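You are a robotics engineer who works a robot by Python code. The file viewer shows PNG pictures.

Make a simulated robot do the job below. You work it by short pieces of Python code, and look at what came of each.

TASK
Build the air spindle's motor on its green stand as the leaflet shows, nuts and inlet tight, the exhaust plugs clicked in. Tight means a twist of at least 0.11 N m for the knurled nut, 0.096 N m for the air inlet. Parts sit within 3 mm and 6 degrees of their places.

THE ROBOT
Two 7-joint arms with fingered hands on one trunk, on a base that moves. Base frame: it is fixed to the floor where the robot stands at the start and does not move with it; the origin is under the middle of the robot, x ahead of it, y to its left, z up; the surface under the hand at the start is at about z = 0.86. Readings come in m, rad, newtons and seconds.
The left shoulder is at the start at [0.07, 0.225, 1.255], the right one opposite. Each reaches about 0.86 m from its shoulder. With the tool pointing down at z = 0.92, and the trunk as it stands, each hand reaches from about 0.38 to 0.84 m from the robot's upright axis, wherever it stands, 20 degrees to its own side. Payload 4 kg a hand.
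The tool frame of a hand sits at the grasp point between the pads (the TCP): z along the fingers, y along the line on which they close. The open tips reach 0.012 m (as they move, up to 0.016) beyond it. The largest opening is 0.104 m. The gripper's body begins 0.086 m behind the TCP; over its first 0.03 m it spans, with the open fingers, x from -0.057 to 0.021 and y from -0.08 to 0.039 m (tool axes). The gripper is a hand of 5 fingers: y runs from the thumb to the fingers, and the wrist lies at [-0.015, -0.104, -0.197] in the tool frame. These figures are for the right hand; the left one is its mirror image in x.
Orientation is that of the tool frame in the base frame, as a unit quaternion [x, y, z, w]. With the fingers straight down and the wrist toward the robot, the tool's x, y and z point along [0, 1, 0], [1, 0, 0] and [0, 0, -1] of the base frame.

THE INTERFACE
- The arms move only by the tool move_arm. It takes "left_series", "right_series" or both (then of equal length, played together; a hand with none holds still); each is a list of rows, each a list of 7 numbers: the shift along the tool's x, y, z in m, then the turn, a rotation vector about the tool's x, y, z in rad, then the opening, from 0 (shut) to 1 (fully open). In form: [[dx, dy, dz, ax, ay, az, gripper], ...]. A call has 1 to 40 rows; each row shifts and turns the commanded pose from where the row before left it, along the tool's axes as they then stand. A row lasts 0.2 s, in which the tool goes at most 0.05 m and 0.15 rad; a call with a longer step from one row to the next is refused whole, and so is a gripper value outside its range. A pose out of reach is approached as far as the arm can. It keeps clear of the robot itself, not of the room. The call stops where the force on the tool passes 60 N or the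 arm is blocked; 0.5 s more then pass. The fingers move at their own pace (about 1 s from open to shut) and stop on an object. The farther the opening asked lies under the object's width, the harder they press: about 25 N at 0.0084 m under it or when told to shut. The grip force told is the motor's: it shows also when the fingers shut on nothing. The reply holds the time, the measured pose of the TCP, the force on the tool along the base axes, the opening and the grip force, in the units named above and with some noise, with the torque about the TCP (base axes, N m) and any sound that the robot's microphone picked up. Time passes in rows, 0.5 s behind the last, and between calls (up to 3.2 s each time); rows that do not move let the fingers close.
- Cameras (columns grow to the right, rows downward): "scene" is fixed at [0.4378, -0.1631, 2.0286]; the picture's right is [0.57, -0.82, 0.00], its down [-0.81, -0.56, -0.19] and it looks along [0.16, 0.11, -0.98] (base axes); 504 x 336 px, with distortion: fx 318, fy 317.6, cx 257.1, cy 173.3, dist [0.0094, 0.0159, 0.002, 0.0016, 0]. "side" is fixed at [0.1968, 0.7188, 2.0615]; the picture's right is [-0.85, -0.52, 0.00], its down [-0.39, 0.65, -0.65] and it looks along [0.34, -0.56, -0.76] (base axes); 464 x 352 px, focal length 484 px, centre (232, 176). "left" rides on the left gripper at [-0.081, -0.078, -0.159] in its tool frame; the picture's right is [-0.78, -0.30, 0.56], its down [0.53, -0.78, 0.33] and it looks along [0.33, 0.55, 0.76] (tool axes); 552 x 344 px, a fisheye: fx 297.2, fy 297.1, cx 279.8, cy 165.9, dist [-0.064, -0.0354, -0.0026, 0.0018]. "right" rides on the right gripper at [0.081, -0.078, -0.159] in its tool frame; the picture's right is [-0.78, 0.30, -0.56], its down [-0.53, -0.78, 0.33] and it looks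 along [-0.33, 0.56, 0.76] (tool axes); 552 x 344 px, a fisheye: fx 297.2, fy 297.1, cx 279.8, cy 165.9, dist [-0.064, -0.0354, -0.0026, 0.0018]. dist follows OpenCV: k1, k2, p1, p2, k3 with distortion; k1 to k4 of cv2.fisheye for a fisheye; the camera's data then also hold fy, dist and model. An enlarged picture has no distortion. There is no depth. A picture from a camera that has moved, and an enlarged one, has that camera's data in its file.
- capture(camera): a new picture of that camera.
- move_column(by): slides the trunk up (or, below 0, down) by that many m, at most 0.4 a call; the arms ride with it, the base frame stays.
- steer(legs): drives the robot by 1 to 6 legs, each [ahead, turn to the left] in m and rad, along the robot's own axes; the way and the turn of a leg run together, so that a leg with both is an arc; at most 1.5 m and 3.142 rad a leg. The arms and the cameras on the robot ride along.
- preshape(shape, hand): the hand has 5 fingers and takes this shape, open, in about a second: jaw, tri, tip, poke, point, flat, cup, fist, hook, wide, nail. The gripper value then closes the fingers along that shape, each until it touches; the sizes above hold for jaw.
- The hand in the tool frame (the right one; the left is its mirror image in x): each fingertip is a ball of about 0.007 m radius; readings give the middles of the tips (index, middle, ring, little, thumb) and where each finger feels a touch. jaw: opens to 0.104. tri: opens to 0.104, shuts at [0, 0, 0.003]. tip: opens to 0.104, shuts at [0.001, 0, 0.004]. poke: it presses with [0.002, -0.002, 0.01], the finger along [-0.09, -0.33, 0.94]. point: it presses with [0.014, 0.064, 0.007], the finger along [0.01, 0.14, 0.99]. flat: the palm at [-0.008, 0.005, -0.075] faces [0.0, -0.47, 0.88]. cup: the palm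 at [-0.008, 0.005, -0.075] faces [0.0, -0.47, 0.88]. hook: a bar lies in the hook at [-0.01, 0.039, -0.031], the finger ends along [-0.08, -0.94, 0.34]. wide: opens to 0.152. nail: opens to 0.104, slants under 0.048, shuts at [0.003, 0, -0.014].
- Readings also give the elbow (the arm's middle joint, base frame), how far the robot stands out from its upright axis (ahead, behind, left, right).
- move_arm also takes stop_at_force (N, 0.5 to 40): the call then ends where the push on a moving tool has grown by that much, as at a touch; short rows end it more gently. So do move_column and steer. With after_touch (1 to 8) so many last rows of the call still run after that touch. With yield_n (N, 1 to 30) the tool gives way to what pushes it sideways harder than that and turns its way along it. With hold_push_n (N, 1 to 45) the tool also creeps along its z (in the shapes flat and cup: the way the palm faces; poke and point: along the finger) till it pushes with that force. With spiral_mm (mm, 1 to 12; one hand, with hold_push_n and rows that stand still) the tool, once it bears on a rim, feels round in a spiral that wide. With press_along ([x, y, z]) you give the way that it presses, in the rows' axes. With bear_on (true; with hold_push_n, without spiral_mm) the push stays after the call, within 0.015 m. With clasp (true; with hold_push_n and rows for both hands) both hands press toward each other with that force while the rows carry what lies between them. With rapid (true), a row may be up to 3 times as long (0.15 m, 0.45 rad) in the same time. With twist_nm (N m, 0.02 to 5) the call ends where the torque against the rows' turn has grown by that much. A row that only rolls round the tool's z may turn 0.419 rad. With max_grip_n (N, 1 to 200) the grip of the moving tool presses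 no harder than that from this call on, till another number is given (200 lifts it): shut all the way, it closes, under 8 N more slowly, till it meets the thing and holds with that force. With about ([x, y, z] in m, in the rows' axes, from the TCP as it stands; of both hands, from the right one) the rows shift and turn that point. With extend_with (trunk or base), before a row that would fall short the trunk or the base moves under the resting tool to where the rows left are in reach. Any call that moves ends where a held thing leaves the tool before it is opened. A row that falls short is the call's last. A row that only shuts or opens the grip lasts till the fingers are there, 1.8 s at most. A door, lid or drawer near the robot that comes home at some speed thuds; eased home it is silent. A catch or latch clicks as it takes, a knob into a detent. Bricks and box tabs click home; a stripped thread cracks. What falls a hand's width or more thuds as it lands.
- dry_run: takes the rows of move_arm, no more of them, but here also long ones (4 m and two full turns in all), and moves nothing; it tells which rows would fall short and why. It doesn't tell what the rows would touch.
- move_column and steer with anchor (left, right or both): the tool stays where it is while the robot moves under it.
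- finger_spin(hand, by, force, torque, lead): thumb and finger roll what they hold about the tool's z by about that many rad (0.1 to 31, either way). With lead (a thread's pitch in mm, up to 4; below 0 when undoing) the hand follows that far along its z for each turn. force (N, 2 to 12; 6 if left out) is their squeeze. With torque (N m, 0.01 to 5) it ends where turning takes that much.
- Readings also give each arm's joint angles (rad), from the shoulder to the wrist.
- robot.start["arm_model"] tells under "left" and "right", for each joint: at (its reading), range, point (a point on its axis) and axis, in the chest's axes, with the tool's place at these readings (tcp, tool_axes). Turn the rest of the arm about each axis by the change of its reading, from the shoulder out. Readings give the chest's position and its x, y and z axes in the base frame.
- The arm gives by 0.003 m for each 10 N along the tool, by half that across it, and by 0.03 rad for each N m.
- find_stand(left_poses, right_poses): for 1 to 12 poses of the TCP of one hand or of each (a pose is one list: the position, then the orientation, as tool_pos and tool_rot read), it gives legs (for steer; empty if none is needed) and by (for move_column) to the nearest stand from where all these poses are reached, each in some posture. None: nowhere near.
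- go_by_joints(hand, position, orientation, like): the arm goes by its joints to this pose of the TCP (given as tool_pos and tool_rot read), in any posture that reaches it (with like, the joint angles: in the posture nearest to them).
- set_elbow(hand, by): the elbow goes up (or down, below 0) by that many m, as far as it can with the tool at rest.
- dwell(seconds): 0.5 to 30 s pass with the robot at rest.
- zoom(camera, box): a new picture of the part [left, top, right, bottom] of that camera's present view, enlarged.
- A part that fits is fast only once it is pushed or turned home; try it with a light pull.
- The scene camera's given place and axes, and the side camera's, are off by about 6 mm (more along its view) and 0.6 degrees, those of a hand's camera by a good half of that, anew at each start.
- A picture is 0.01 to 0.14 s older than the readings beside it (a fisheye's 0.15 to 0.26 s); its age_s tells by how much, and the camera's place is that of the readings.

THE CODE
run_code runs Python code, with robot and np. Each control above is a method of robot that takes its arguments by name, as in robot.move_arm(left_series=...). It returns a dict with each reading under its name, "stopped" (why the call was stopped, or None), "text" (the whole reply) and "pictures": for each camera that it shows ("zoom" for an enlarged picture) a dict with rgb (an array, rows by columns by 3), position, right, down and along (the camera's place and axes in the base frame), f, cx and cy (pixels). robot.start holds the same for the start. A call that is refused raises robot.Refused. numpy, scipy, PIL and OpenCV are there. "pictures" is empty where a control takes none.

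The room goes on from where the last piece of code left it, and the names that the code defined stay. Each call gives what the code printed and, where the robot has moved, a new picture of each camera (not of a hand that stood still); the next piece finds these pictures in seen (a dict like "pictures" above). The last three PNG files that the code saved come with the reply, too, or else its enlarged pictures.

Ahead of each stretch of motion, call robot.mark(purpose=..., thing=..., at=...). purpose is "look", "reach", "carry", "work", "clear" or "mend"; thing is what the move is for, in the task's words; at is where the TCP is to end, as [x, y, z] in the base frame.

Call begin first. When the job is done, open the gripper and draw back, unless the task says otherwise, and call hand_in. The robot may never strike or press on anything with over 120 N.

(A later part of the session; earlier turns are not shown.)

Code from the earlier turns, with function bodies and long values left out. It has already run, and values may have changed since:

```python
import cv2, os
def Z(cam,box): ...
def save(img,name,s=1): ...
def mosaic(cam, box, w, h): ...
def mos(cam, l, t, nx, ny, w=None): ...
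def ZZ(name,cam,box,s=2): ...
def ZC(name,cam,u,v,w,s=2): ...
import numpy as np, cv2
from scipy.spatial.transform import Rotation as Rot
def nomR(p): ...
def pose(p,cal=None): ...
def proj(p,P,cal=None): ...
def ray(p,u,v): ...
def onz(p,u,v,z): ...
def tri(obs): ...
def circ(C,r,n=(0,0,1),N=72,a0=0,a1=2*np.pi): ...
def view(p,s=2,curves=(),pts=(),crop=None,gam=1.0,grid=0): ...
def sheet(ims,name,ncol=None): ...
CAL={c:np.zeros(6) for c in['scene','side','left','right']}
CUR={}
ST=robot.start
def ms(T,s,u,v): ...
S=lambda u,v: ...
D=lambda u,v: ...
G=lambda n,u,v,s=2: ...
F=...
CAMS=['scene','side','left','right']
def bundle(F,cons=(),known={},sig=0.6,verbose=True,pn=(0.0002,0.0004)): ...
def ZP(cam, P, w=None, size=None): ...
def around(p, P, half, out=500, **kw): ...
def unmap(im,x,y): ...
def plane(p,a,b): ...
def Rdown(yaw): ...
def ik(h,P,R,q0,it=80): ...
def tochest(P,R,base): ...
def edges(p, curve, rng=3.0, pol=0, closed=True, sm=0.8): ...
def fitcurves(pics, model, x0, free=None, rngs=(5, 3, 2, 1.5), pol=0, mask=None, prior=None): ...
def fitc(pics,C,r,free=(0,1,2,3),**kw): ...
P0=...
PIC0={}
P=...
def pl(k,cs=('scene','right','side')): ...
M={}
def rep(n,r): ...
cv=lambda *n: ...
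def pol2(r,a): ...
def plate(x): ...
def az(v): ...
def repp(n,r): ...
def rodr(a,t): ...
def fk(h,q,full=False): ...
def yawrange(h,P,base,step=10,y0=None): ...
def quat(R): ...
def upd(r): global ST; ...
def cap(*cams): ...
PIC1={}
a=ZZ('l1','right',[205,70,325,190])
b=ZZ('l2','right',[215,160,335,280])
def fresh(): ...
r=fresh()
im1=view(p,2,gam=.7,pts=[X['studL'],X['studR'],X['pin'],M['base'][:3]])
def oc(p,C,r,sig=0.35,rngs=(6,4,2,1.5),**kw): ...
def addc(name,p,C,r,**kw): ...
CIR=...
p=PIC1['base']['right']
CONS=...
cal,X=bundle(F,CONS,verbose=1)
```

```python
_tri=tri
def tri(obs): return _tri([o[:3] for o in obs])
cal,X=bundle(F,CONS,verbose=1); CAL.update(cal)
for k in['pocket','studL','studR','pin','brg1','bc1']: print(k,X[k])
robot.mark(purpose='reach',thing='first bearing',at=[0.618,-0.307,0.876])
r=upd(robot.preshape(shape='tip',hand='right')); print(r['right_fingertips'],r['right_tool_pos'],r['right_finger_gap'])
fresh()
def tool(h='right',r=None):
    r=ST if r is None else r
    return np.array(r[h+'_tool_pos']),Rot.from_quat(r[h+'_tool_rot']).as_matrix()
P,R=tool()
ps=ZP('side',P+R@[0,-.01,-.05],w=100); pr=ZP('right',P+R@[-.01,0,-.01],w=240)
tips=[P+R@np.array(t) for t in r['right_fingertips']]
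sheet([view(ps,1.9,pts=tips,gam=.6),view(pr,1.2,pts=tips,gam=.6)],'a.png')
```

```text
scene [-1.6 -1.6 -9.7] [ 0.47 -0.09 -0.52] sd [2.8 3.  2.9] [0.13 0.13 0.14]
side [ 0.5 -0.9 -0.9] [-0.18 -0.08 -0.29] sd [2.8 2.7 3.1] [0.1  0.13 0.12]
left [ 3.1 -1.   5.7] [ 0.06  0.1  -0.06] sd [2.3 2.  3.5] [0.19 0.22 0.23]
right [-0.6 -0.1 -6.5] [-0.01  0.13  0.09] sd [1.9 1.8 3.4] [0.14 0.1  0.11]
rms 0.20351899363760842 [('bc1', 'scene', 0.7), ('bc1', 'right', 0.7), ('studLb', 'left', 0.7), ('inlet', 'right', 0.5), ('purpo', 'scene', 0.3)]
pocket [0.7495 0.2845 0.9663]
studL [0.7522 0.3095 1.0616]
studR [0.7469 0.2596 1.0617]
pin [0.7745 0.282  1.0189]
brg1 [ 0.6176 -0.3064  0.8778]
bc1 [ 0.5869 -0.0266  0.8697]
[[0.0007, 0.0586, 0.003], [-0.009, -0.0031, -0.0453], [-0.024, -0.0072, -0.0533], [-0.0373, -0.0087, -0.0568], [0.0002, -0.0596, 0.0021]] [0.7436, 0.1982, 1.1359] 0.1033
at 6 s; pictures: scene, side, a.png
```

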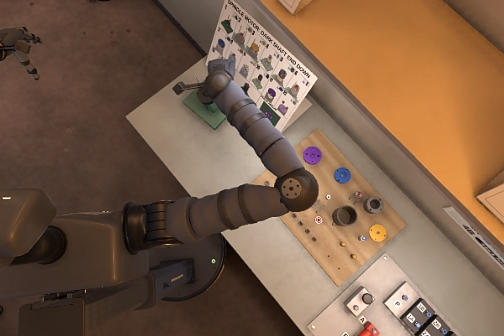

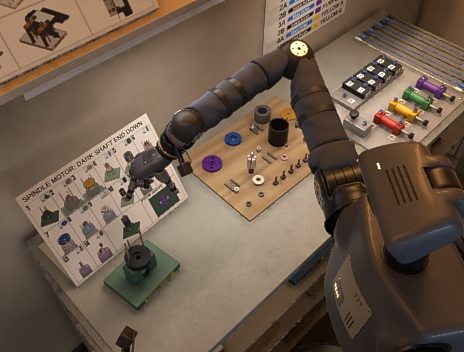

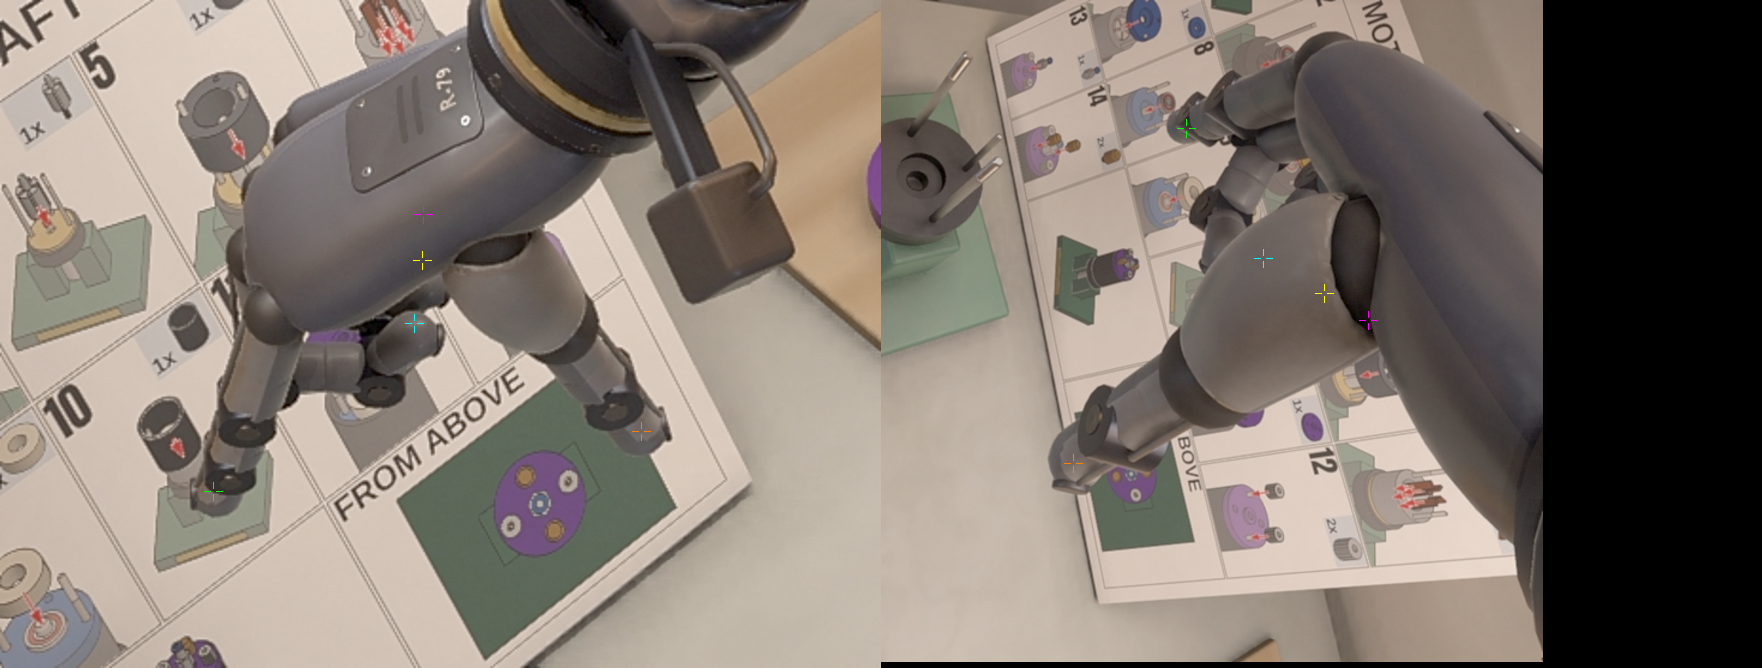

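```python
lib5=r'''
from scipy.spatial.transform import Slerp
GAPMAX=0.1036
CMD={}; GRIP={'left':1.0,'right':1.0}
def sync(h,r=None): CMD[h]=tool(h,r)
def yawof(R): return np.degrees(np.arctan2(R[1,1],R[0,1]))
def plan(h,wps,n=None,vs=0.045,vr=0.13,blend=0.05,ease=True):
    # wps: list of (P,R,grip) (None = keep). Returns list of (P,R,g) per row, corners rounded
    P,R=CMD[h]; g=GRIP[h]; W=[(np.array(P),R,g)]
    for w in wps:
        P=P if w[0] is None else np.array(w[0],float); R=R if w[1] is None else w[1]; g=g if len(w)<3 or w[2] is None else w[2]; W.append((P,R,g))
    def mix(a,b,t): return (a[0]+(b[0]-a[0])*t, a[1]@Rot.from_rotvec(t*Rot.from_matrix(a[1].T@b[1]).as_rotvec()).as_matrix(), a[2]+(b[2]-a[2])*t)
    D=[W[0]]; prev=W[0]
    for i in range(1,len(W)):
        if i<len(W)-1:
            l0=np.linalg.norm(W[i][0]-W[i-1][0])+1e-9;l1=np.linalg.norm(W[i+1][0]-W[i][0])+1e-9
            a=mix(W[i],W[i-1],min(.45,blend/l0)); b=mix(W[i],W[i+1],min(.45,blend/l1))
            D+=[mix(prev,a,t) for t in np.linspace(0,1,21)[1:]]
            D+=[mix(mix(a,W[i],t),mix(W[i],b,t),t) for t in np.linspace(0,1,13)[1:]]; prev=b
        else: D+=[mix(prev,W[i],t) for t in np.linspace(0,1,21)[1:]]
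    c=np.array([0]+[max(np.linalg.norm(b[0]-a[0])/vs,Rot.from_matrix(a[1].T@b[1]).magnitude()/vr,abs(b[2]-a[2])/0.2,1e-7) for a,b in zip(D,D[1:])]).cumsum()
    need=int(np.ceil(c[-1]+(2 if ease and c[-1]>1 else 0))); n=max(n or 0,need,1)
    w=np.ones(n)
    if ease and n>=5: w[0]=w[-1]=.35;w[1]=w[-2]=.75
    elif ease and n>=3: w[0]=w[-1]=.55
    s=np.cumsum(w)/w.sum()*c[-1]; out=[]
    for v in s:
        j=min(max(np.searchsorted(c,v),1),len(c)-1); out.append(mix(D[j-1],D[j],min(1,(v-c[j-1])/(c[j]-c[j-1]))))
    return out
def rows(h,path):
    P,R=CMD[h]; o=[]
    for p,r,g in path:
        o.append([float(v) for v in np.r_[R.T@(p-P),Rot.from_matrix(R.T@r).as_rotvec(),np.clip(g,0,1)]]); P,R=p,r
    return o
def brief(r,h='right'):
    P,R=tool(h,r); e=(P-CMD[h][0])*1e3; er=np.degrees(Rot.from_matrix(R@CMD[h][1].T).as_rotvec())
    extra=[l for l in r['text'].split('\n') if not l.startswith(('left_','right_','trunk','robot x','stands','chest','time_s')) or (l.startswith(h) and not any(l.startswith(h+'_'+k) for k in('tool_pos','tool_rot','force:','torque','finger_gap','finger_force','shape','fingertips','joint','elbow')))]
    print(h,'P',P,'yaw %.1f'%yawof(R),'err',np.round(e,1),np.round(er,2),'F',r[h+'_force'],'T',r[h+'_torque'],'gap',r[h+'_finger_gap'],'ff',r[h+'_finger_force'],'cz',r['chest position'][2],*extra)
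def run(paths,dry=False,quiet=False,**kw):
    a={h+'_series':rows(h,p) for h,p in paths.items()}
    if dry: print(robot.dry_run(**a)['text']); return
    r=upd(robot.move_arm(**a,**kw))
    for h,p in paths.items():
        CMD[h]=(p[-1][0],p[-1][1]); GRIP[h]=p[-1][2]
        if r['stopped'] or 'hold_push_n' in kw or 'yield_n' in kw:
            P,R=tool(h,r); Pc,Rc=CMD[h]
            CMD[h]=(P,Rc if Rot.from_matrix(R@Rc.T).magnitude()<0.012 else R)
        if not quiet: brief(r,h)
    return r
def go(wps,h='right',n=None,vs=0.045,vr=0.13,blend=0.05,ease=True,hold=0,**kw):
    p=plan(h,wps,n,vs,vr,blend,ease); p+=[p[-1]]*hold
    while len(p)>40 and not kw.get('dry'):
        r=run({h:p[:40]},**kw); p=p[40:]
        if r['stopped']: return r
    return run({h:p},**kw)
def gap(w): return w/GAPMAX
def rel(d,h='right'): return CMD[h][0]+np.array(d,float)
'''
open('lib5.py','w').write(lib5); exec(lib5)
sync('left');sync('right')
# observer pose
Rc_l=np.array([[-.78,-.30,.56],[.53,-.78,.33],[.33,.55,.76]]).T; tc_l=np.array([-.081,-.078,-.159])
tgt=np.array([.7495,.2845,1.035]); a_=np.radians(143); cpos=np.array([tgt[0]+.34*np.cos(a_),tgt[1]+.34*np.sin(a_),1.14])
dc=np.array([np.sin(np.radians(19)),-0.03,np.cos(np.radians(19))]);dc/=np.linalg.norm(dc); dt=Rc_l@dc; dt/=np.linalg.norm(dt); dw=(tgt-cpos)/np.linalg.norm(tgt-cpos)
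R0=Rdown(np.degrees(az(dw))-np.degrees(az(Rdown(0)@dt))); v0=R0@dt
ax=np.cross(v0,dw); Robs=rodr(ax/np.linalg.norm(ax),np.arccos(v0@dw))@R0; Pobs=cpos-Robs@tc_l
print(Pobs,Robs,'tips',[Pobs+Robs@np.array(t) for t in ST['left_fingertips']])
pl_=plan('left',[(Pobs+[0,0,.06],Robs,1.0)]); pr_=plan('right',[([.70,.05,1.13],Rdown(52),.8),([.618,-.306,1.02],Rdown(90),gap(.042))])
n=max(len(pl_),len(pr_)); pl_=plan('left',[(Pobs+[0,0,.06],Robs,1.0)],n); pr_=plan('right',[([.70,.05,1.13],Rdown(52),.8),([.618,-.306,1.02],Rdown(90),gap(.042))],n)
print(n); run({'left':pl_,'right':pr_},dry=True)
```

```text
[0.6608 0.4431 1.0914] [[ 0.6512  0.494   0.576 ]
 [ 0.7558 -0.4902 -0.4341]
 [ 0.0679  0.718  -0.6927]] tips [array([0.6876, 0.4093, 1.1308]), array([0.6996, 0.4212, 1.1317]), array([0.7088, 0.4348, 1.1361]), array([0.7055, 0.457 , 1.1485]), array([0.6334, 0.4717, 1.0469])]
15
every row is in reach
left fingertips at the last pose, as now bent (base frame): [[0.686, 0.408, 1.19], [0.698, 0.42, 1.192], [0.707, 0.434, 1.196], [0.704, 0.455, 1.208], [0.631, 0.47, 1.107]]
right fingertips at the last pose, as now bent (base frame): [[0.617, -0.248, 1.018], [0.627, -0.309, 1.066], [0.642, -0.313, 1.074], [0.655, -0.315, 1.078], [0.618, -0.365, 1.02]]
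at 6 s; pictures: scene, side
```

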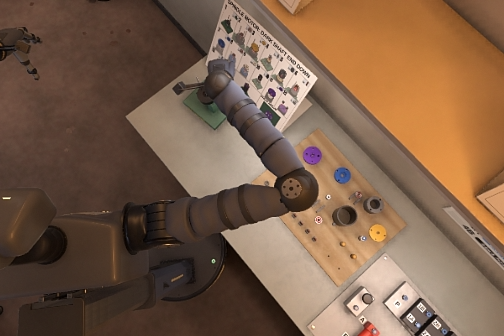

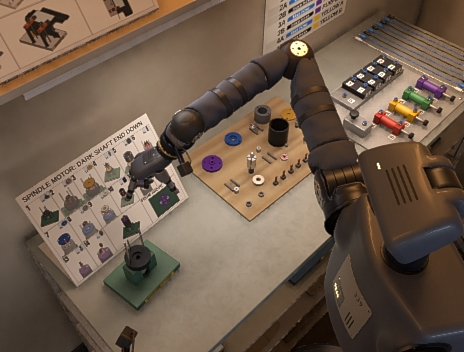

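```python
Pobs=Pobs-0.04*dw
w_=[([.70,.05,1.13],Rdown(52),.8),([.618,-.306,1.015],Rdown(90),gap(.042))]
pl_=plan('left',[(Pobs+[0,0,.06],Robs,1.0)],16); pr_=plan('right',w_,16)
robot.mark(purpose='reach',thing='first bearing',at=[0.618,-0.306,0.955])
r=run({'left':pl_,'right':pr_})
r=upd(robot.move_column(by=-0.06))
for h in CMD: CMD[h]=(CMD[h][0]-[0,0,.06],CMD[h][1]); brief(r,h)
print(r['right_joint angles'],r['right_elbow'],r['right_fingertips'])
fresh()
P,R=tool()
pb=ZP('right',X['brg1'],w=100); pt=ZP('right',P+R@[0,0,.003],w=100); pL=ZP('left',X['pocket']+[0,0,.04],w=110)
tips=[P+R@np.array(t) for t in r['right_fingertips']]
sheet([view(pb,1,pts=[X['brg1']],gam=.7),view(pt,1,pts=tips,gam=.6),view(pL,1,pts=[X[k] for k in('studL','studR','pin','pocket')],gam=.6)],'a.png')
```

```text
left P [0.6284 0.4642 1.1629] yaw -44.7 err [-1.9 -1.9 -0.3] [-0.09 -0.09  0.12] F [0.4, 0.4, -0.2] T [0.0, 0.01, 0.04] gap 0.1036 ff 0.0 cz 1.2544 left joints allow a turn about the tool's z of: [2.269, -3.491] right joints allow a turn about the tool's z of: [1.047, -1.396]
right P [ 0.6176 -0.305   1.0169] yaw 90.1 err [-0.4  1.   1.9] [0.11 0.   0.11] F [-0.1, 0.0, -0.1] T [-0.02, 0.01, 0.01] gap 0.0408 ff 0.1 cz 1.2544 left joints allow a turn about the tool's z of: [2.269, -3.491] right joints allow a turn about the tool's z of: [1.047, -1.396]
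left P [0.6295 0.4658 1.1037] yaw -44.7 err [-0.8 -0.3  0.5] [-0.09 -0.09  0.12] F [-0.9, 0.1, 0.3] T [0.0, -0.01, -0.01] gap 0.1036 ff 0.1 cz 1.1959
right P [ 0.6165 -0.3036  0.9571] yaw 90.1 err [-1.5  2.4  2.1] [0.   0.   0.11] F [0.0, -0.2, 0.3] T [0.01, 0.03, 0.01] gap 0.0413 ff 0.1 cz 1.1959
[1.477, 2.311, -1.73, 1.274, 2.307, -1.604, -1.953] [0.3478, -0.2922, 1.2132] [[-0.0001, 0.0281, 0.0049], [-0.0086, -0.0038, -0.0475], [-0.0248, -0.0071, -0.0554], [-0.0355, -0.0069, -0.0624], [-0.0006, -0.0295, 0.0032]]
at 11 s; pictures: scene, right, left, side, a.png
```

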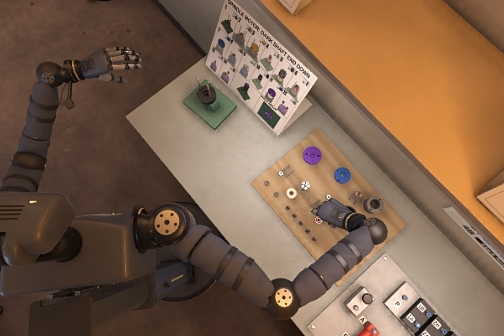

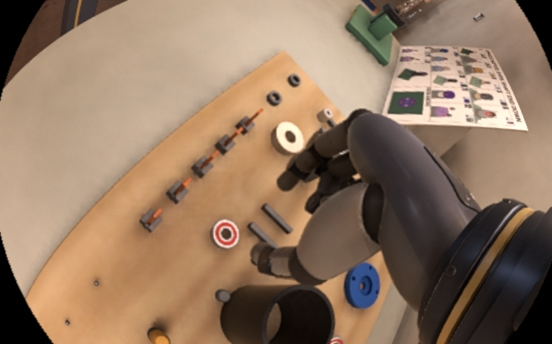

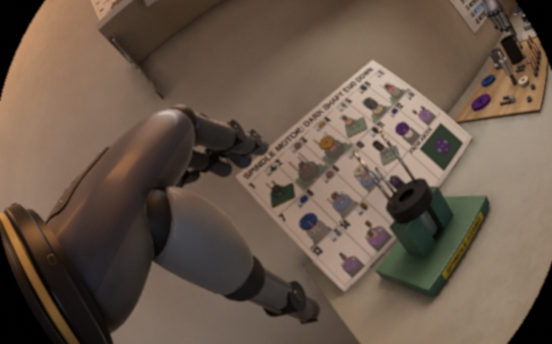

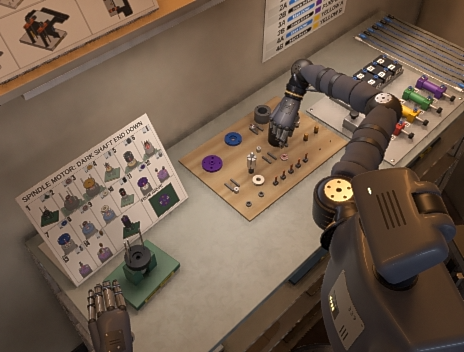

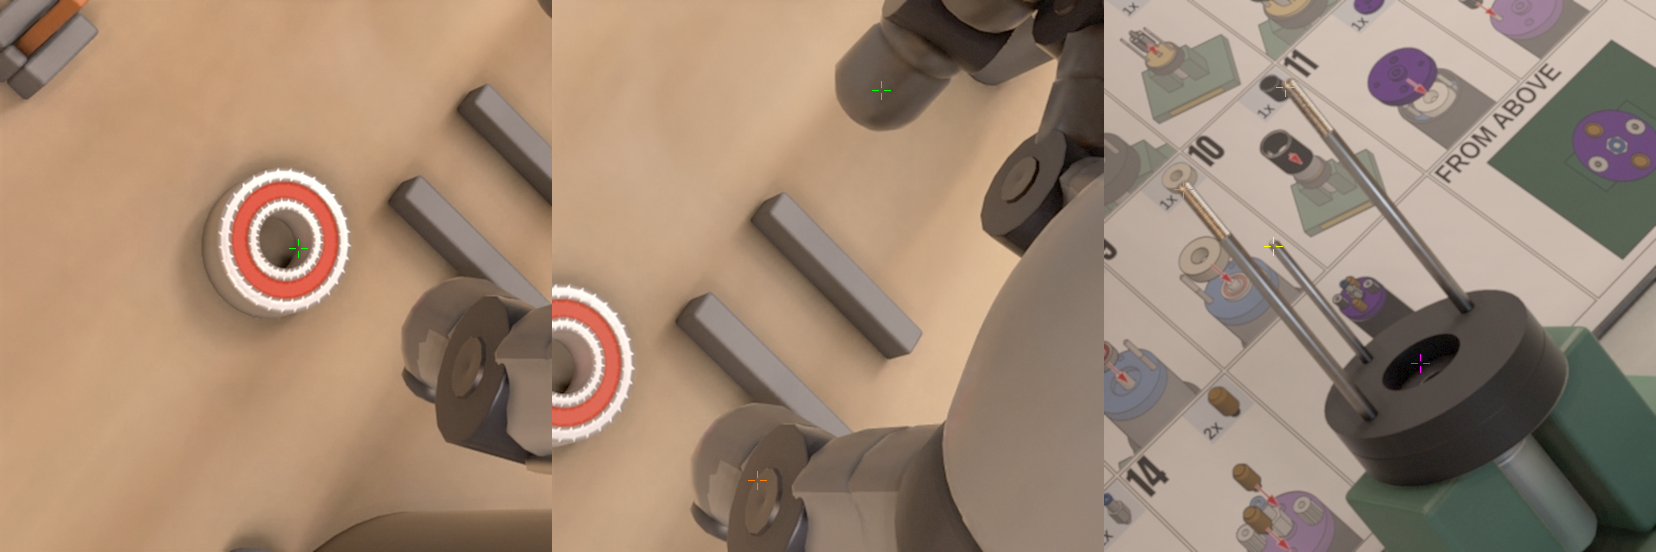

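```python
Rc_r=np.array([[-.78,.30,-.56],[-.53,-.78,.33],[-.33,.56,.76]]).T
for i in range(3):
    cap('right','left'); print(CUR['right']['position'],CUR['right']['along'],CUR['left']['position'],CUR['left']['along'],CUR['right']['age_s'])
print(pb['position'],pt['position'],seen['right']['position'],seen['left']['position'])
for h in('right','left'):
    P,R=tool(h); print(h,R.T@(CUR[h]['position']-P),(R.T@nomR(CUR[h])).T.ravel())
    P,R=tool(h,robot.start); p=robot.start['pictures'][h]; print(h,R.T@(p['position']-P),(R.T@nomR(p)).T.ravel())
```

```text
[ 0.5357 -0.3835  1.1145] [ 0.3332  0.5559 -0.7616] [0.4461 0.5124 1.151 ] [ 0.9325 -0.3463 -0.1025] 0.206
[ 0.5357 -0.3835  1.1145] [ 0.3332  0.5559 -0.7616] [0.4461 0.5124 1.151 ] [ 0.9325 -0.3463 -0.1025] 0.206
[ 0.5357 -0.3835  1.1145] [ 0.3332  0.5559 -0.7616] [0.4461 0.5124 1.151 ] [ 0.9325 -0.3463 -0.1025] 0.206
[ 0.5357 -0.3835  1.1145] [ 0.5357 -0.3835  1.1145] [ 0.5357 -0.3835  1.1145] [0.4461 0.5124 1.151 ]
right [ 0.081  -0.0797 -0.1574] [-0.7764  0.2959 -0.5565 -0.5343 -0.7773  0.3322 -0.3343  0.5552  0.7616]
right [ 0.0804 -0.0771 -0.1582] [-0.7762  0.2958 -0.5568 -0.5341 -0.7779  0.3312 -0.3352  0.5545  0.7617]
left [-0.0806 -0.0793 -0.1589] [-0.7741 -0.2964  0.5594  0.5362 -0.7767  0.3305  0.3365  0.5558  0.7602]
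left [-0.0806 -0.0803 -0.158 ] [-0.7772 -0.2953  0.5557  0.5337 -0.7772  0.3333  0.3334  0.5556  0.7616]
at 11 s; pictures: none, as the robot has not moved
```

```python
for i in range(4):
    r=upd(robot.dwell(seconds=0.5)); cap('right','left')
    print(r['right_tool_pos'],CUR['right']['position'],CUR['right']['along'],'|',r['left_tool_pos'],CUR['left']['position'],r['right_fingertips'][0],r['right_finger_gap'],r['right_force'])
```

```text
[0.6169, -0.3036, 0.9566] [ 0.5361 -0.3835  1.1141] [ 0.3332  0.5559 -0.7616] | [0.6298, 0.4652, 1.1033] [0.4463 0.5124 1.1506] [-0.0001, 0.0281, 0.0049] 0.0413 [0.5, 0.1, 0.2]
[0.617, -0.3035, 0.9566] [ 0.5362 -0.3834  1.1141] [ 0.333   0.556  -0.7616] | [0.6298, 0.4652, 1.1032] [0.4464 0.5124 1.1505] [-0.0001, 0.0281, 0.0049] 0.0413 [0.2, 0.5, 0.0]
[0.6167, -0.305, 0.9569] [ 0.5362 -0.3835  1.1141] [ 0.333   0.5559 -0.7616] | [0.6299, 0.4652, 1.1032] [0.4464 0.5124 1.1505] [-0.0001, 0.0281, 0.0049] 0.0413 [-1.2, 0.2, 0.2]
[0.6167, -0.305, 0.9569] [ 0.5362 -0.3835  1.114 ] [ 0.333   0.5559 -0.7616] | [0.6299, 0.4652, 1.1032] [0.4464 0.5124 1.1505] [-0.0001, 0.0281, 0.0049] 0.0413 [0.3, -0.5, -0.7]
at 13 s; pictures: scene, side
```

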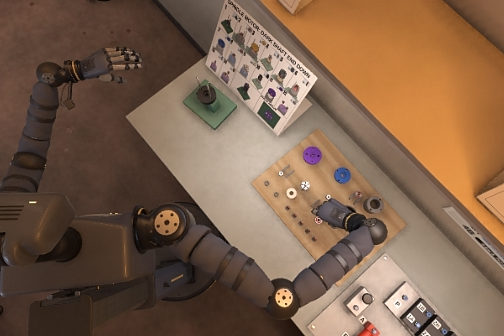

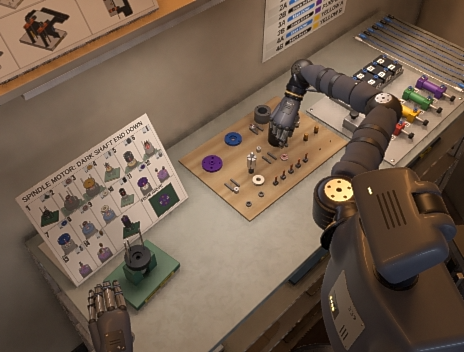

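```python
def orth(M): U,_,Vt=np.linalg.svd(M); return U@Vt
RC={'right':orth(np.array([[-.777,.2953,-.556],[-.5336,-.7773,.3332],[-.3338,.5556,.7615]]).T),'left':orth(np.array([[-.777,-.2953,.556],[.5336,-.7773,.3332],[.3338,.5556,.7615]]).T)}
TC={'right':np.array([.0808,-.0782,-.1587]),'left':np.array([-.0808,-.0782,-.1587])}
def ptool(p): R=nomR(p)@RC[p['cam']].T; return np.array(p['position'])-R@TC[p['cam']],R
def true(h='right'): cap(h); return ptool(CUR[h])
def sync(h): CMD[h]=true(h)
print(true(),CMD['right'][0])
PIC2={k:ZP('right',X[k],w=92) for k in['brg1','spacer','blue','plug1','slv','plug2']}
for n,m in[('brg1','brg1red'),('spacer','spacer'),('blue','bluep')]:
    addc(n,PIC2[n],X[n],M[m][3],rngs=(22,12,6,3,1.5)) if n!='brg1' else addc(n,PIC2[n],X[n]+[-.002,0.002,0],M[m][3],rngs=(6,3,1.5))
pL=ZP('left',X['pocket']+[0,0,.04],w=100)
P,R=true(); pt=ZP('right',P+R@[0,0,.003],w=100)
def sph(p,C,r,a0,a1,rngs=(8,4,2)):
    t,_=pose(p); d=(C-t)/np.linalg.norm(C-t); e1=np.cross(d,[0,0,1.]);e1/=np.linalg.norm(e1);e2=np.cross(d,e1); c=proj(p,C)
    def mk(i,j,cv,e): a=np.degrees(np.arctan2(e[:,1]-c[1],e[:,0]-c[0])); return (a-a0)%360<(a1-a0)%360
    x,q=fitcurves([p],lambda x:[circ(C+x[0]*e1+x[1]*e2,x[2],d,N=120)],[0,0,r],rngs=rngs,mask=mk)
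    return C+x[0]*e1+x[1]*e2,x[2],q,d
tips=[P+R@np.array(t) for t in ST['right_fingertips']]
si=sph(pt,tips[0],.007,45,225); stb=sph(pt,tips[4]+[0,0,0],.007,165,280,rngs=(14,8,4,2))
for s,t in((si,tips[0]),(stb,tips[4])): print(R.T@(s[0]-t)*1e3,s[1]*1e3,s[2])
sheet([view(PIC2['brg1'],1,pts=[ray(*F['brg1'][-1][:3])[0]+.25*ray(*F['brg1'][-1][:3])[1]]),view(pt,1,curves=[circ(s[0],s[1],s[3]) for s in(si,stb)],gam=.6),view(PIC2['plug1'],1,pts=[X['plug1']])],'a.png')
view(pL,2,gam=.6).save('b.png')
```

```text
(array([ 0.6169, -0.3052,  0.9553]), array([[-1.    , -0.0024,  0.0007],
       [-0.0024,  1.    , -0.0006],
       [-0.0007, -0.0006, -1.    ]])) [ 0.618 -0.306  0.955]
brg1 right [-0.08 -0.3 ] 11.47 (0.52, 24, 30) REJ
spacer right [-2.8   0.02] 18.89 (0.09, 72, 72) 
blue right [-2.77  0.72] 13.26 (0.07, 72, 72) 
[21.5575  2.6807  8.955 ] -16.68276540035664 (0.04, 5, 5)
[5.8403 3.1157 1.9674] 1.7374702088074863 (0.55, 22, 33)
at 13 s; pictures: a.png, b.png
```

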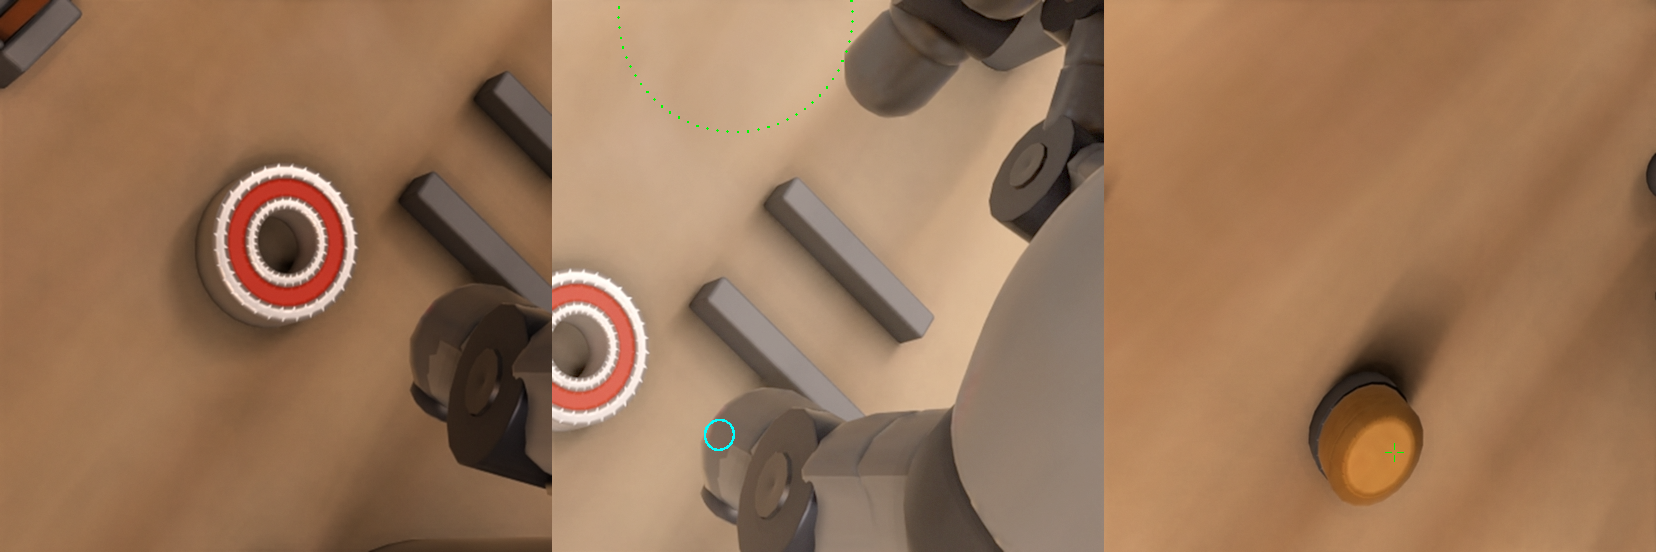

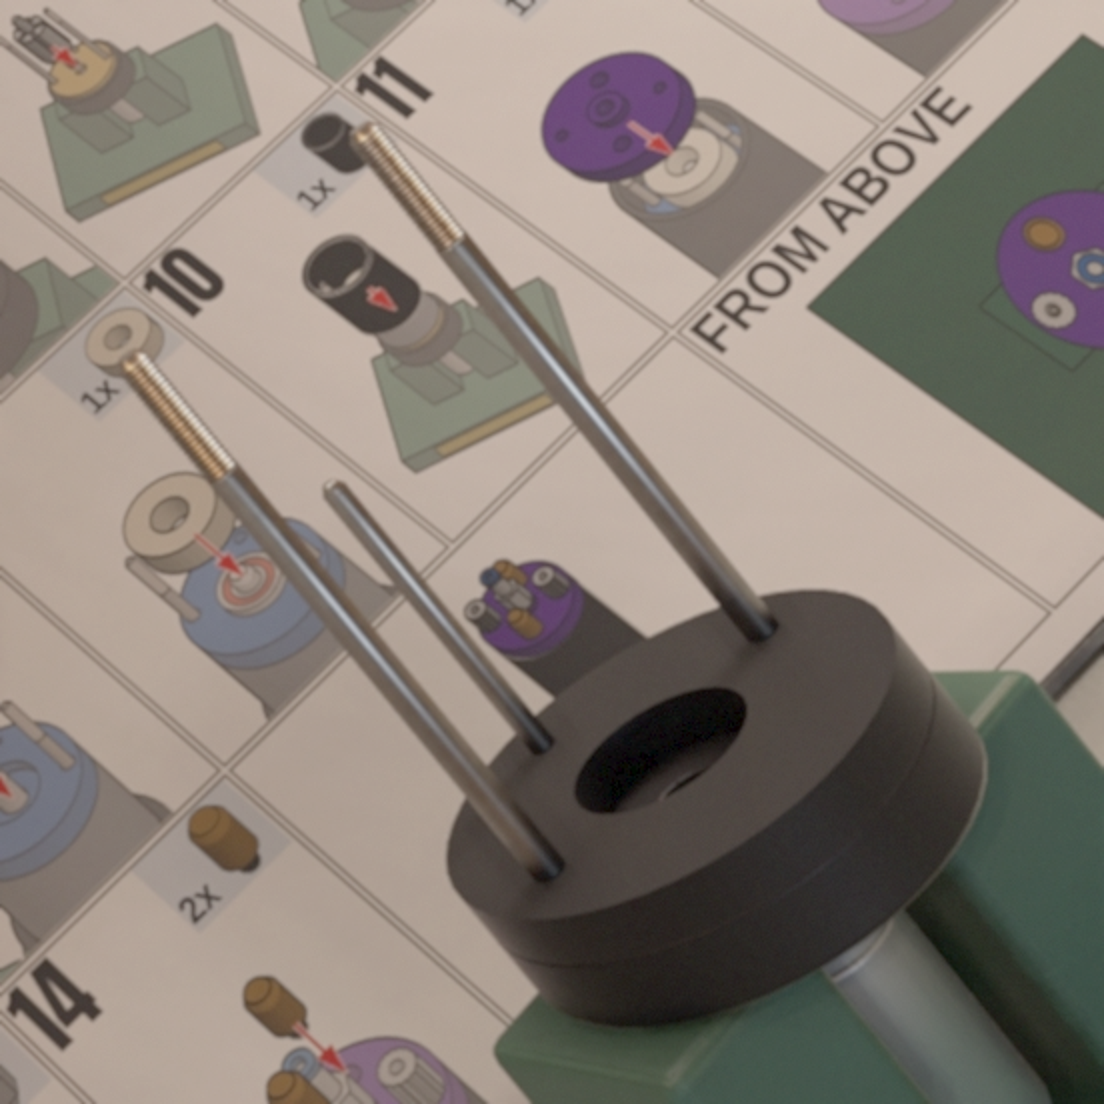

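```python
def addc(name,p,C,r,uv=None,**kw):
    if uv is not None: C=onz(p,*uv,C[2])
    o,x,q=oc(p,C,r,**kw)
    good=q[1]>=28 and abs(x[3]-r)<0.03*r+0.0003
    print(name,p['cam'],np.round((x[:2]-C[:2])*1e3,2),round(x[3]*1e3,2),q,'' if good else 'REJ')
    if good: F.setdefault(name,[]).append(o)
addc('brg1',PIC2['brg1'],X['brg1'],.01078,uv=(286,243),rngs=(4,2,1.5))
F['plug1'].append((PIC2['plug1'],1379-1104,458,1.5))
for k,uv in dict(studL=(134,361),studR=(364,131),pin=(333,486),studLb=(548,868),studRb=(763,628),pinb=(541,745)).items(): F[k].append((pL,uv[0]/2,uv[1]/2,1))
addc('pocket',pL,X['pocket'],.0134,uv=(661/2,750/2),rngs=(4,2,1.5))
cal,X=bundle(F,CONS,verbose=1,pn=(.0001,.0001)); CAL.update(cal)
for k in['pocket','studL','studR','pin','brg1','bc1']: print(k,X[k])
def sph(p,C,r,a0,a1,uv=None,rngs=(6,3,2)):
    t,_=pose(p)
    if uv is not None: C=t+ray(p,*uv)[1]*np.linalg.norm(C-t)
    d=(C-t)/np.linalg.norm(C-t); e1=np.cross(d,[0,0,1.]);e1/=np.linalg.norm(e1);e2=np.cross(d,e1); c=proj(p,C)
    def mk(i,j,cv,e): a=np.degrees(np.arctan2(e[:,1]-c[1],e[:,0]-c[0])); return (a-a0)%360<(a1-a0)%360
    x,q=fitcurves([p],lambda x:[circ(C+x[0]*e1+x[1]*e2,x[2],d,N=120)],[1e-4,1e-4,r],rngs=rngs,mask=mk,pol=1)
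    return C+x[0]*e1+x[1]*e2,x[2],q,d
si=sph(pt,tips[0],.007,45,215,uv=(337,73)); stb=sph(pt,tips[4],.0075,165,280,uv=(209,448))
for s,t in((si,tips[0]),(stb,tips[4])): print(R.T@(s[0]-t)*1e3,s[1]*1e3,s[2])
view(pt,1.3,curves=[circ(s[0],s[1],s[3]) for s in(si,stb)],pts=[tips[0],tips[4]],gam=.6).save('a.png')
```

```text
brg1 right [0.06 0.28] 10.89 (0.43, 51, 66) 
pocket left [0.36 0.01] 13.4 (0.12, 70, 70) 
scene [ -2.9  -1.  -10.1] [ 0.41  0.01 -0.42] sd [2.1 2.3 1.3] [0.11 0.11 0.03]
side [1.  0.4 0.1] [-0.1  -0.02 -0.17] sd [2.  1.9 1.8] [0.07 0.08 0.05]
left [ 4.5 -2.4  6.4] [-0.03  0.1  -0.24] sd [1.4 1.3 0.5] [0.15 0.17 0.12]
right [-1.   1.6 -7.7] [-0.09  0.3   0.19] sd [0.8 0.6 1.1] [0.04 0.07 0.04]
rms 0.4495133552482109 [('plug1', 'scene', 1.7), ('plug1', 'right', 4.1), ('plug1', 'right', 1.5), ('studRb', 'left', 1.6), ('bc1', 'scene', 0.8)]
pocket [0.7491 0.2826 0.9662]
studL [0.7518 0.3076 1.0615]
studR [0.7462 0.2576 1.0616]
pin [0.7739 0.28   1.019 ]
brg1 [ 0.616  -0.308   0.8782]
bc1 [ 0.5859 -0.0283  0.8699]
[-0.712   1.1603 -1.133 ] 6.892965122020278 (0.18, 49, 53)
[-0.2726  0.7731 -0.3904] 7.518996013440761 (0.24, 27, 31)
at 13 s; pictures: a.png
```

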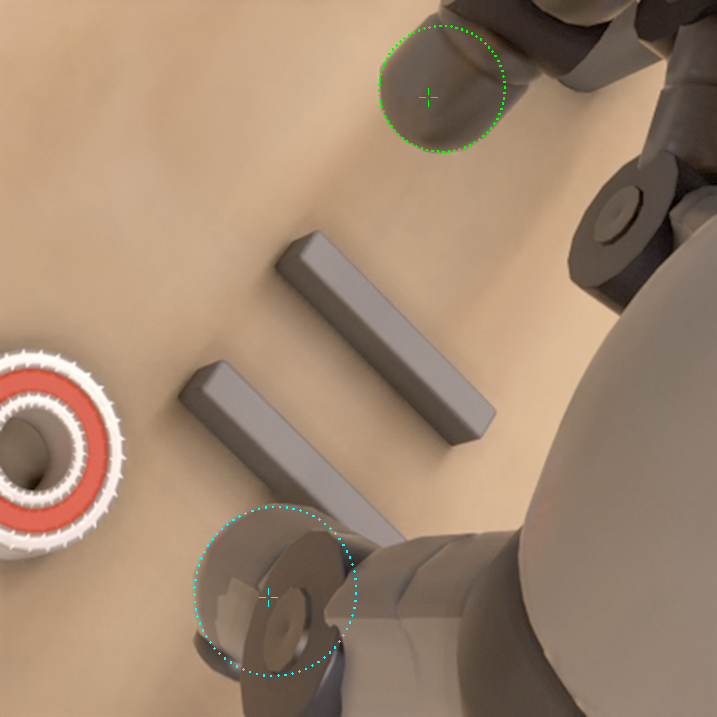

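```python
F['plug1'].pop()
KN={}
def addtip(name,p,s,W,sd=.0008):
    u,v=proj(p,s[0]); F[name]=[(p,u,v,.5)]; KN[name]=(np.array(W),sd)
addtip('tI0',pt,si,tips[0]); addtip('tT0',pt,stb,tips[4])
def recal(v=1):
    global X
    cal,X=bundle(F,CONS,known=KN,verbose=v,pn=(.0001,.0001)); CAL.update(cal)
recal()
for k in['pocket','brg1','bc1']: print(k,X[k])
sync('right')
robot.mark(purpose='reach',thing='first bearing',at=[*X['brg1'][:2],0.882])
r=go([([*X['brg1'][:2],0.893],Rdown(90),gap(.037))],vs=.025)
P,R=true(); print(P,yawof(R),r['right_fingertips'])
pb=ZP('right',X['brg1'],w=110)
addc('brg1',pb,X['brg1'],.01078,rngs=(8,4,2,1.5))
tips=[P+R@np.array(t) for t in r['right_fingertips']]
ps=ZP('side',P+[0,0,.02]); 
sheet([view(pb,1.2,curves=[circ(X['brg1'],.013)],pts=[tips[0],tips[4]],gam=.7),view(ps,1.8,pts=tips,gam=.6)],'a.png')
```

```text
scene [-3.9  0.2 -8.7] [ 0.46  0.06 -0.42] sd [2.1 2.2 0.9] [0.11 0.11 0.02]
side [1.8 1.5 1. ] [-0.09 -0.04 -0.15] sd [2.  1.9 1.5] [0.07 0.07 0.05]
left [ 5.1 -1.4  6.3] [ 0.03  0.12 -0.16] sd [1.3 1.2 0.5] [0.14 0.17 0.11]
right [-1.8  2.  -6.9] [-0.08  0.31  0.19] sd [0.5 0.4 0.7] [0.04 0.07 0.04]
rms 0.27951774969449195 [('studRb', 'left', 1.5), ('bc1', 'scene', 0.8), ('studLb', 'left', 1.3), ('bc1', 'right', 0.8), ('studRb', 'side', 0.6)]
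pocket [0.7489 0.2826 0.9651]
brg1 [ 0.616  -0.308   0.8768]
bc1 [ 0.5858 -0.0283  0.8688]
right P [ 0.6159 -0.3092  0.8933] yaw 90.1 err [-0.1 -1.2  0.3] [-0.    0.    0.11] F [0.3, -1.1, 0.2] T [0.0, 0.01, 0.01] gap 0.0375 ff 0.1 cz 1.1959 right joints allow a turn about the tool's z of: [5.061, -1.396]
[ 0.6181 -0.3099  0.8942] 90.19737405348275 [[-0.0001, 0.0262, 0.0035], [-0.0086, -0.0038, -0.0475], [-0.0248, -0.0071, -0.0554], [-0.0369, -0.0076, -0.0616], [0.0001, -0.0266, 0.003]]
brg1 right [-0.69  0.89] 10.39 (0.5, 23, 34) REJ
at 14 s; pictures: scene, right, side, a.png
```

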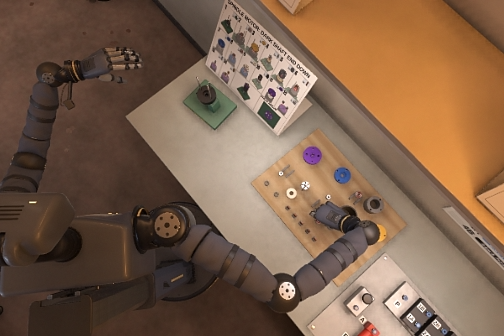

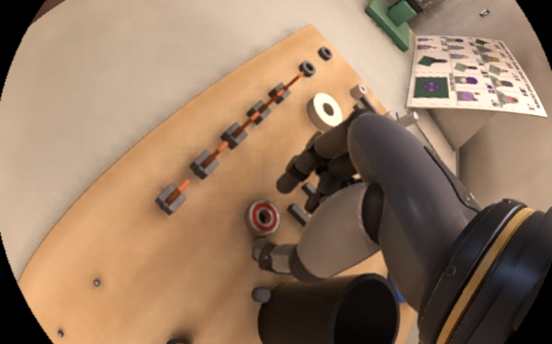

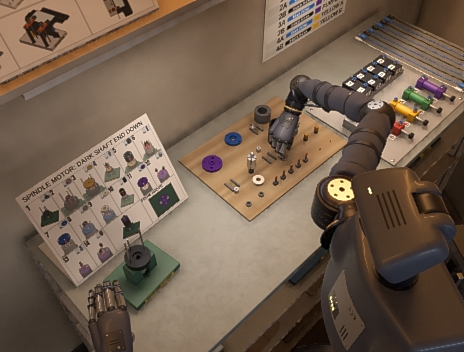

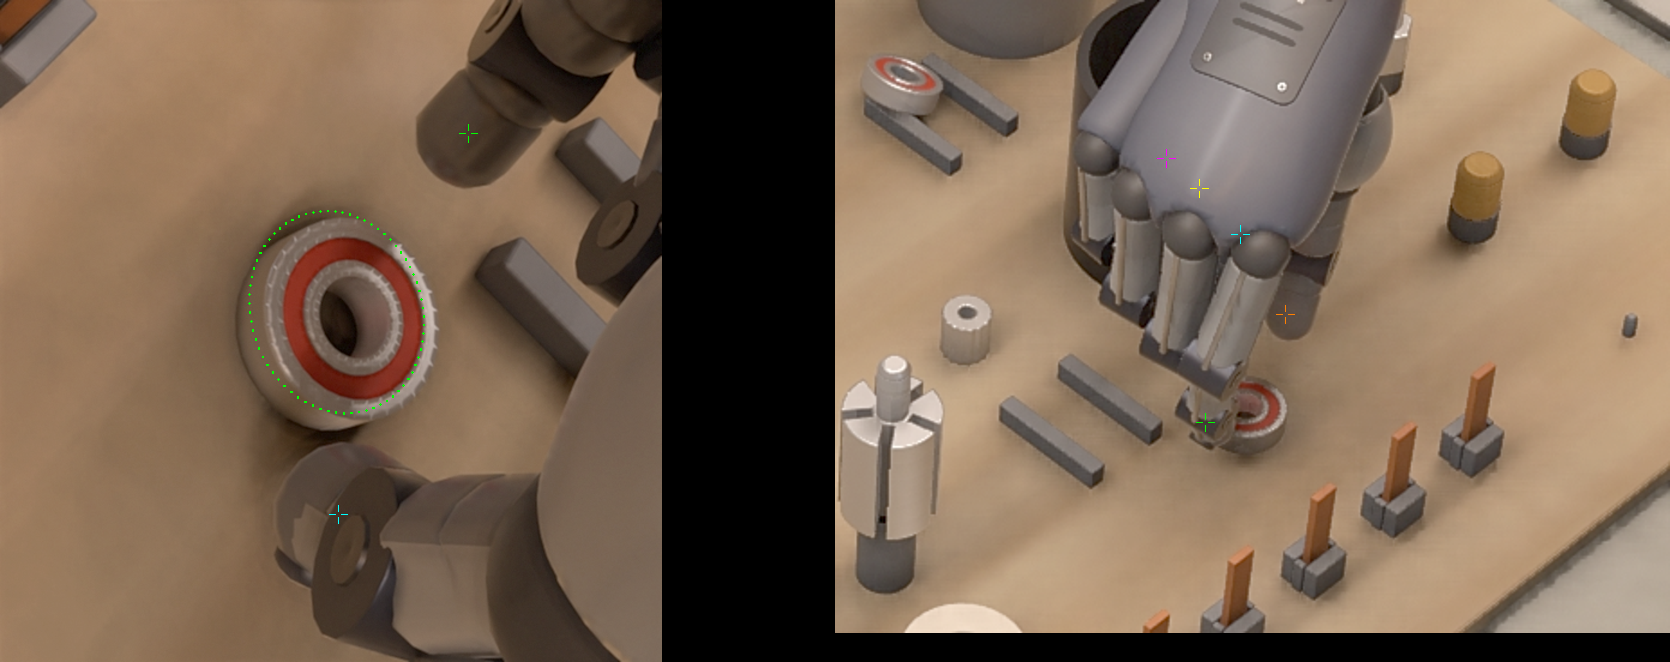

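```python
src=open('lib2.py').read()
src=src.replace("kidx(o[0]) if o[0]['cam'] in('left','right') else -1","kidx(o[0]) if (o[0]['cam'] in('left','right') and k not in known) else -1")
open('lib2.py','w').write(src); exec(src)
def recal(v=1):
    global X
    cal,X=bundle(F,CONS,known=KN,verbose=v,pn=(.0009,.0008)); CAL.update(cal)
def chan(p,f):
    a=np.asarray(p['rgb']).astype(float); g=f(a[...,0],a[...,1],a[...,2]); q={k:v for k,v in p.items() if k!='_g'}; q['rgb']=np.clip(np.repeat(g[...,None],3,2),0,255); return q
red=lambda p:chan(p,lambda r,g,b:400*(r-g)/(r+g+20))
def redseed(p,near=None):
    from scipy.ndimage import label
    a=np.asarray(p['rgb']).astype(float); m=((a[...,0]-a[...,1])/(a[...,0]+a[...,1]+20)>0.33)&(a[...,2]>0.55*a[...,1])
    ys,xs=np.nonzero(m)
    if near is not None:
        k=np.hypot(xs-near[0],ys-near[1])<near[2]; xs,ys=xs[k],ys[k]
    return (xs.min()+xs.max()+1)/2,(ys.min()+ys.max()+1)/2
RO,RI=.01078,.0072
def fitbrg(pics,C,free=(0,1,2),rngs=(6,3,2,1.5),n=(0,0),**kw):
    return fitcurves([red(p) for p in pics],lambda x:[circ(x[:3],x[3],(x[5],x[6],1)),circ(x[:3],x[4],(x[5],x[6],1))],np.r_[C,RO,RI,n],list(free),rngs=rngs,pol=[-1,1],**kw)
for p in[PIC0['brg1']['right'],PIC0['brg1']['scene'],PIC0['brg1']['side'],PIC2['brg1'],pb]:
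    C=onz(p,*redseed(p,(*proj(p,X['brg1']),.02*p['f']/np.linalg.norm(X['brg1']-p['position']))),X['brg1'][2]); x,q=fitbrg([p],C,free=(0,1,3,4)); print(p['cam'],x*1e3,q)
    if p is pb or p is PIC2['brg1']:
        F['brg1']=[o for o in F['brg1'] if o[0] is not p]+[(p,*proj(p,x[:3]),.4)]
si=sph(pb,tips[0],.007,45,215,uv=(468/1.2,136/1.2)); stb=sph(pb,tips[4],.0075,165,280,uv=(343/1.2,510/1.2))
addtip('tI1',pb,si,tips[0]); addtip('tT1',pb,stb,tips[4])
recal()
for k in['pocket','brg1','bc1']: print(k,X[k])
```

```text
right [ 616.0464 -307.9462  876.8436   10.4872    7.3539    0.        0.    ] (0.06, 144, 144)
scene [ 615.9112 -308.0026  876.8436   10.588     7.2021    0.        0.    ] (0.05, 144, 144)
side [ 616.0129 -308.0581  876.8436   10.4355    7.3184    0.        0.    ] (0.08, 144, 144)
right [ 616.0411 -307.9177  876.8436   10.4185    7.4011    0.        0.    ] (0.09, 144, 144)
right [ 618.224  -307.7302  876.8436   10.4279    7.5229    0.        0.    ] (0.13, 144, 144)
scene [-2.9  0.7 -8.4] [ 0.51  0.   -0.46] sd [2.3 2.4 2. ] [0.12 0.11 0.09]
side [2.3 0.8 0.5] [-0.13 -0.09 -0.19] sd [2.4 2.1 2.7] [0.08 0.09 0.09]
left [ 4.9 -1.3  6.9] [-0.04  0.09 -0.19] sd [1.7 1.4 1.9] [0.16 0.19 0.13]
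right [-2.   2.3 -6.3] [-0.01  0.25  0.19] sd [0.5 0.5 1.2] [0.08 0.08 0.09]
rms 0.25512097102768816 [('studRb', 'left', 1.5), ('bc1', 'scene', 0.8), ('bc1', 'right', 0.8), ('studLb', 'left', 1.2), ('studRb', 'side', 0.6)]
pocket [0.749  0.2832 0.9649]
brg1 [ 0.6165 -0.3076  0.8765]
bc1 [ 0.5862 -0.0279  0.8684]
at 14 s; pictures: none, as the robot has not moved
```

```python
RO,RI=.01045,.0074
def intool(p,W): P,R=ptool(p); return R.T@(np.array(W)-P)
x,q=fitbrg([pb],[.6182,-.3077,X['brg1'][2]],free=(0,1,2)); print(x[:3],intool(pb,x[:3]),q)
x,q=fitbrg([pb],[.6182,-.3077,X['brg1'][2]],free=(0,1)); d=x[:3]-ptool(pb)[0]; print(d)
robot.mark(purpose='reach',thing='first bearing',at=[*X['brg1'][:2],0.880])
r=go([(rel([d[0],d[1],-.005]),None,None),(rel([d[0],d[1],-.018]),None,None)],vs=.003,blend=.001,ease=False,stop_at_force=3)
print(true()[0],r['right_fingertips'])
```

```text
[ 0.618  -0.3076  0.8763] [0.0001 0.0023 0.0179] (0.45, 123, 144)
[-0.0001  0.0022 -0.0177]
right P [ 0.6158 -0.3062  0.8807] yaw 90.0 err [0. 0. 0.] [-0.11  0.    0.  ] F [0.3, -0.2, 0.2] T [-0.02, -0.01, 0.05] gap 0.0375 ff 0.1 cz 1.1958 right_touch: [-, -, -, -, [0.0048, -0.0304, 0.0119]] right joints allow a turn about the tool's z of: [2.269, -1.396] stopped in row 7 (right hand): the force on the tool changed by as much as was asked; the commanded pose now lies on the row's line, as far along as the tool got
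[ 0.6176 -0.307   0.8808] [[-0.0001, 0.0262, 0.0035], [-0.0086, -0.0038, -0.0475], [-0.0248, -0.0071, -0.0554], [-0.0369, -0.0076, -0.0616], [0.0, -0.027, 0.0029]]
at 16 s; pictures: scene, right, side
```

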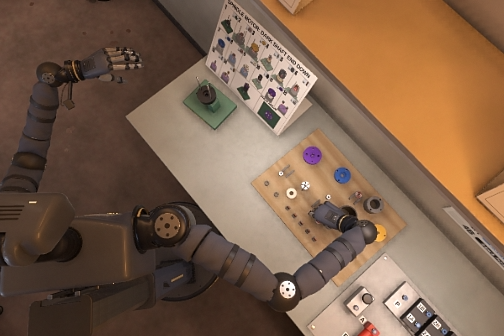

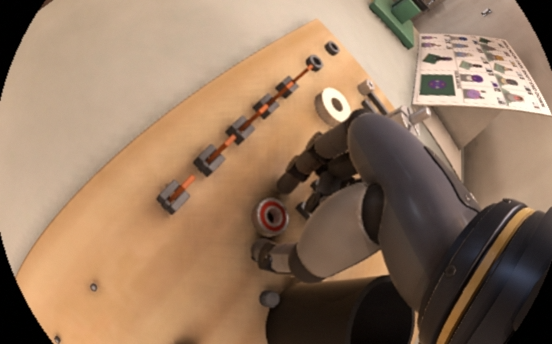

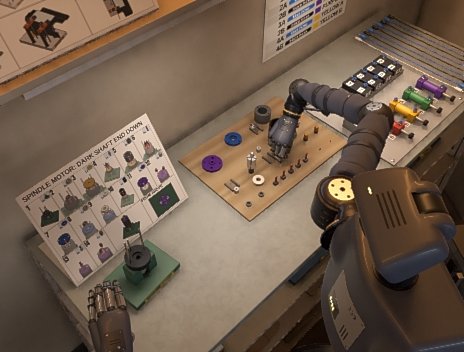

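```python
r=go([(None,None,0.0)],n=1,max_grip_n=7) if False else run({'right':[(CMD['right'][0],CMD['right'][1],0.0)]},max_grip_n=7)
print(r['right_fingertips'])
def shot(Pt=(0,0,.004),w=110,h='right'):
    P,R=true(h); return ZP(h,P+R@np.array(Pt),w=w)
def brg_in_tool(p,z0=.004,**kw):
    P,R=ptool(p); C=P+R@[0,0,z0]; uv=redseed(p,(*proj(p,C),130)); t,d=ray(p,*uv); C=t+d*np.linalg.norm(C-t)
    x,q=fitbrg([p],C,free=(0,1,2,5,6),**kw); n=np.array([x[5],x[6],1]);n/=np.linalg.norm(n)
    print('bearing top in tool',intool(p,x[:3])*1e3,'normal(tool)',R.T@n,q); return x
pb=shot(); x=brg_in_tool(pb)
view(pb,1.2,curves=[circ(x[:3],.013,(x[5],x[6],1))],gam=.7).save('a.png')
```

```text
right P [ 0.6167 -0.3047  0.8817] yaw 90.1 err [0.9 1.5 1. ] [0.11 0.11 0.11] F [-0.7, 1.1, 1.1] T [0.07, 0.0, -0.02] gap 0.019 ff 6.7 cz 1.1959 right_mean force: [-0.35, 0.58, 1.76] right_touch: [[0.0012, 0.0143, 0.0061], -, -, -, [-0.0006, -0.0119, 0.0051]] right joints allow a turn about the tool's z of: [2.269, -1.396]
[[-0.0003, 0.0178, 0.005], [-0.0086, -0.0038, -0.0475], [-0.0246, -0.0071, -0.0562], [-0.0357, -0.0077, -0.0625], [-0.0007, -0.0185, 0.0024]]
bearing top in tool [0.2424 1.4528 5.3244] normal(tool) [-0.0134  0.0167 -0.9998] (0.27, 78, 103)
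at 18 s; pictures: scene, right, side, a.png
```

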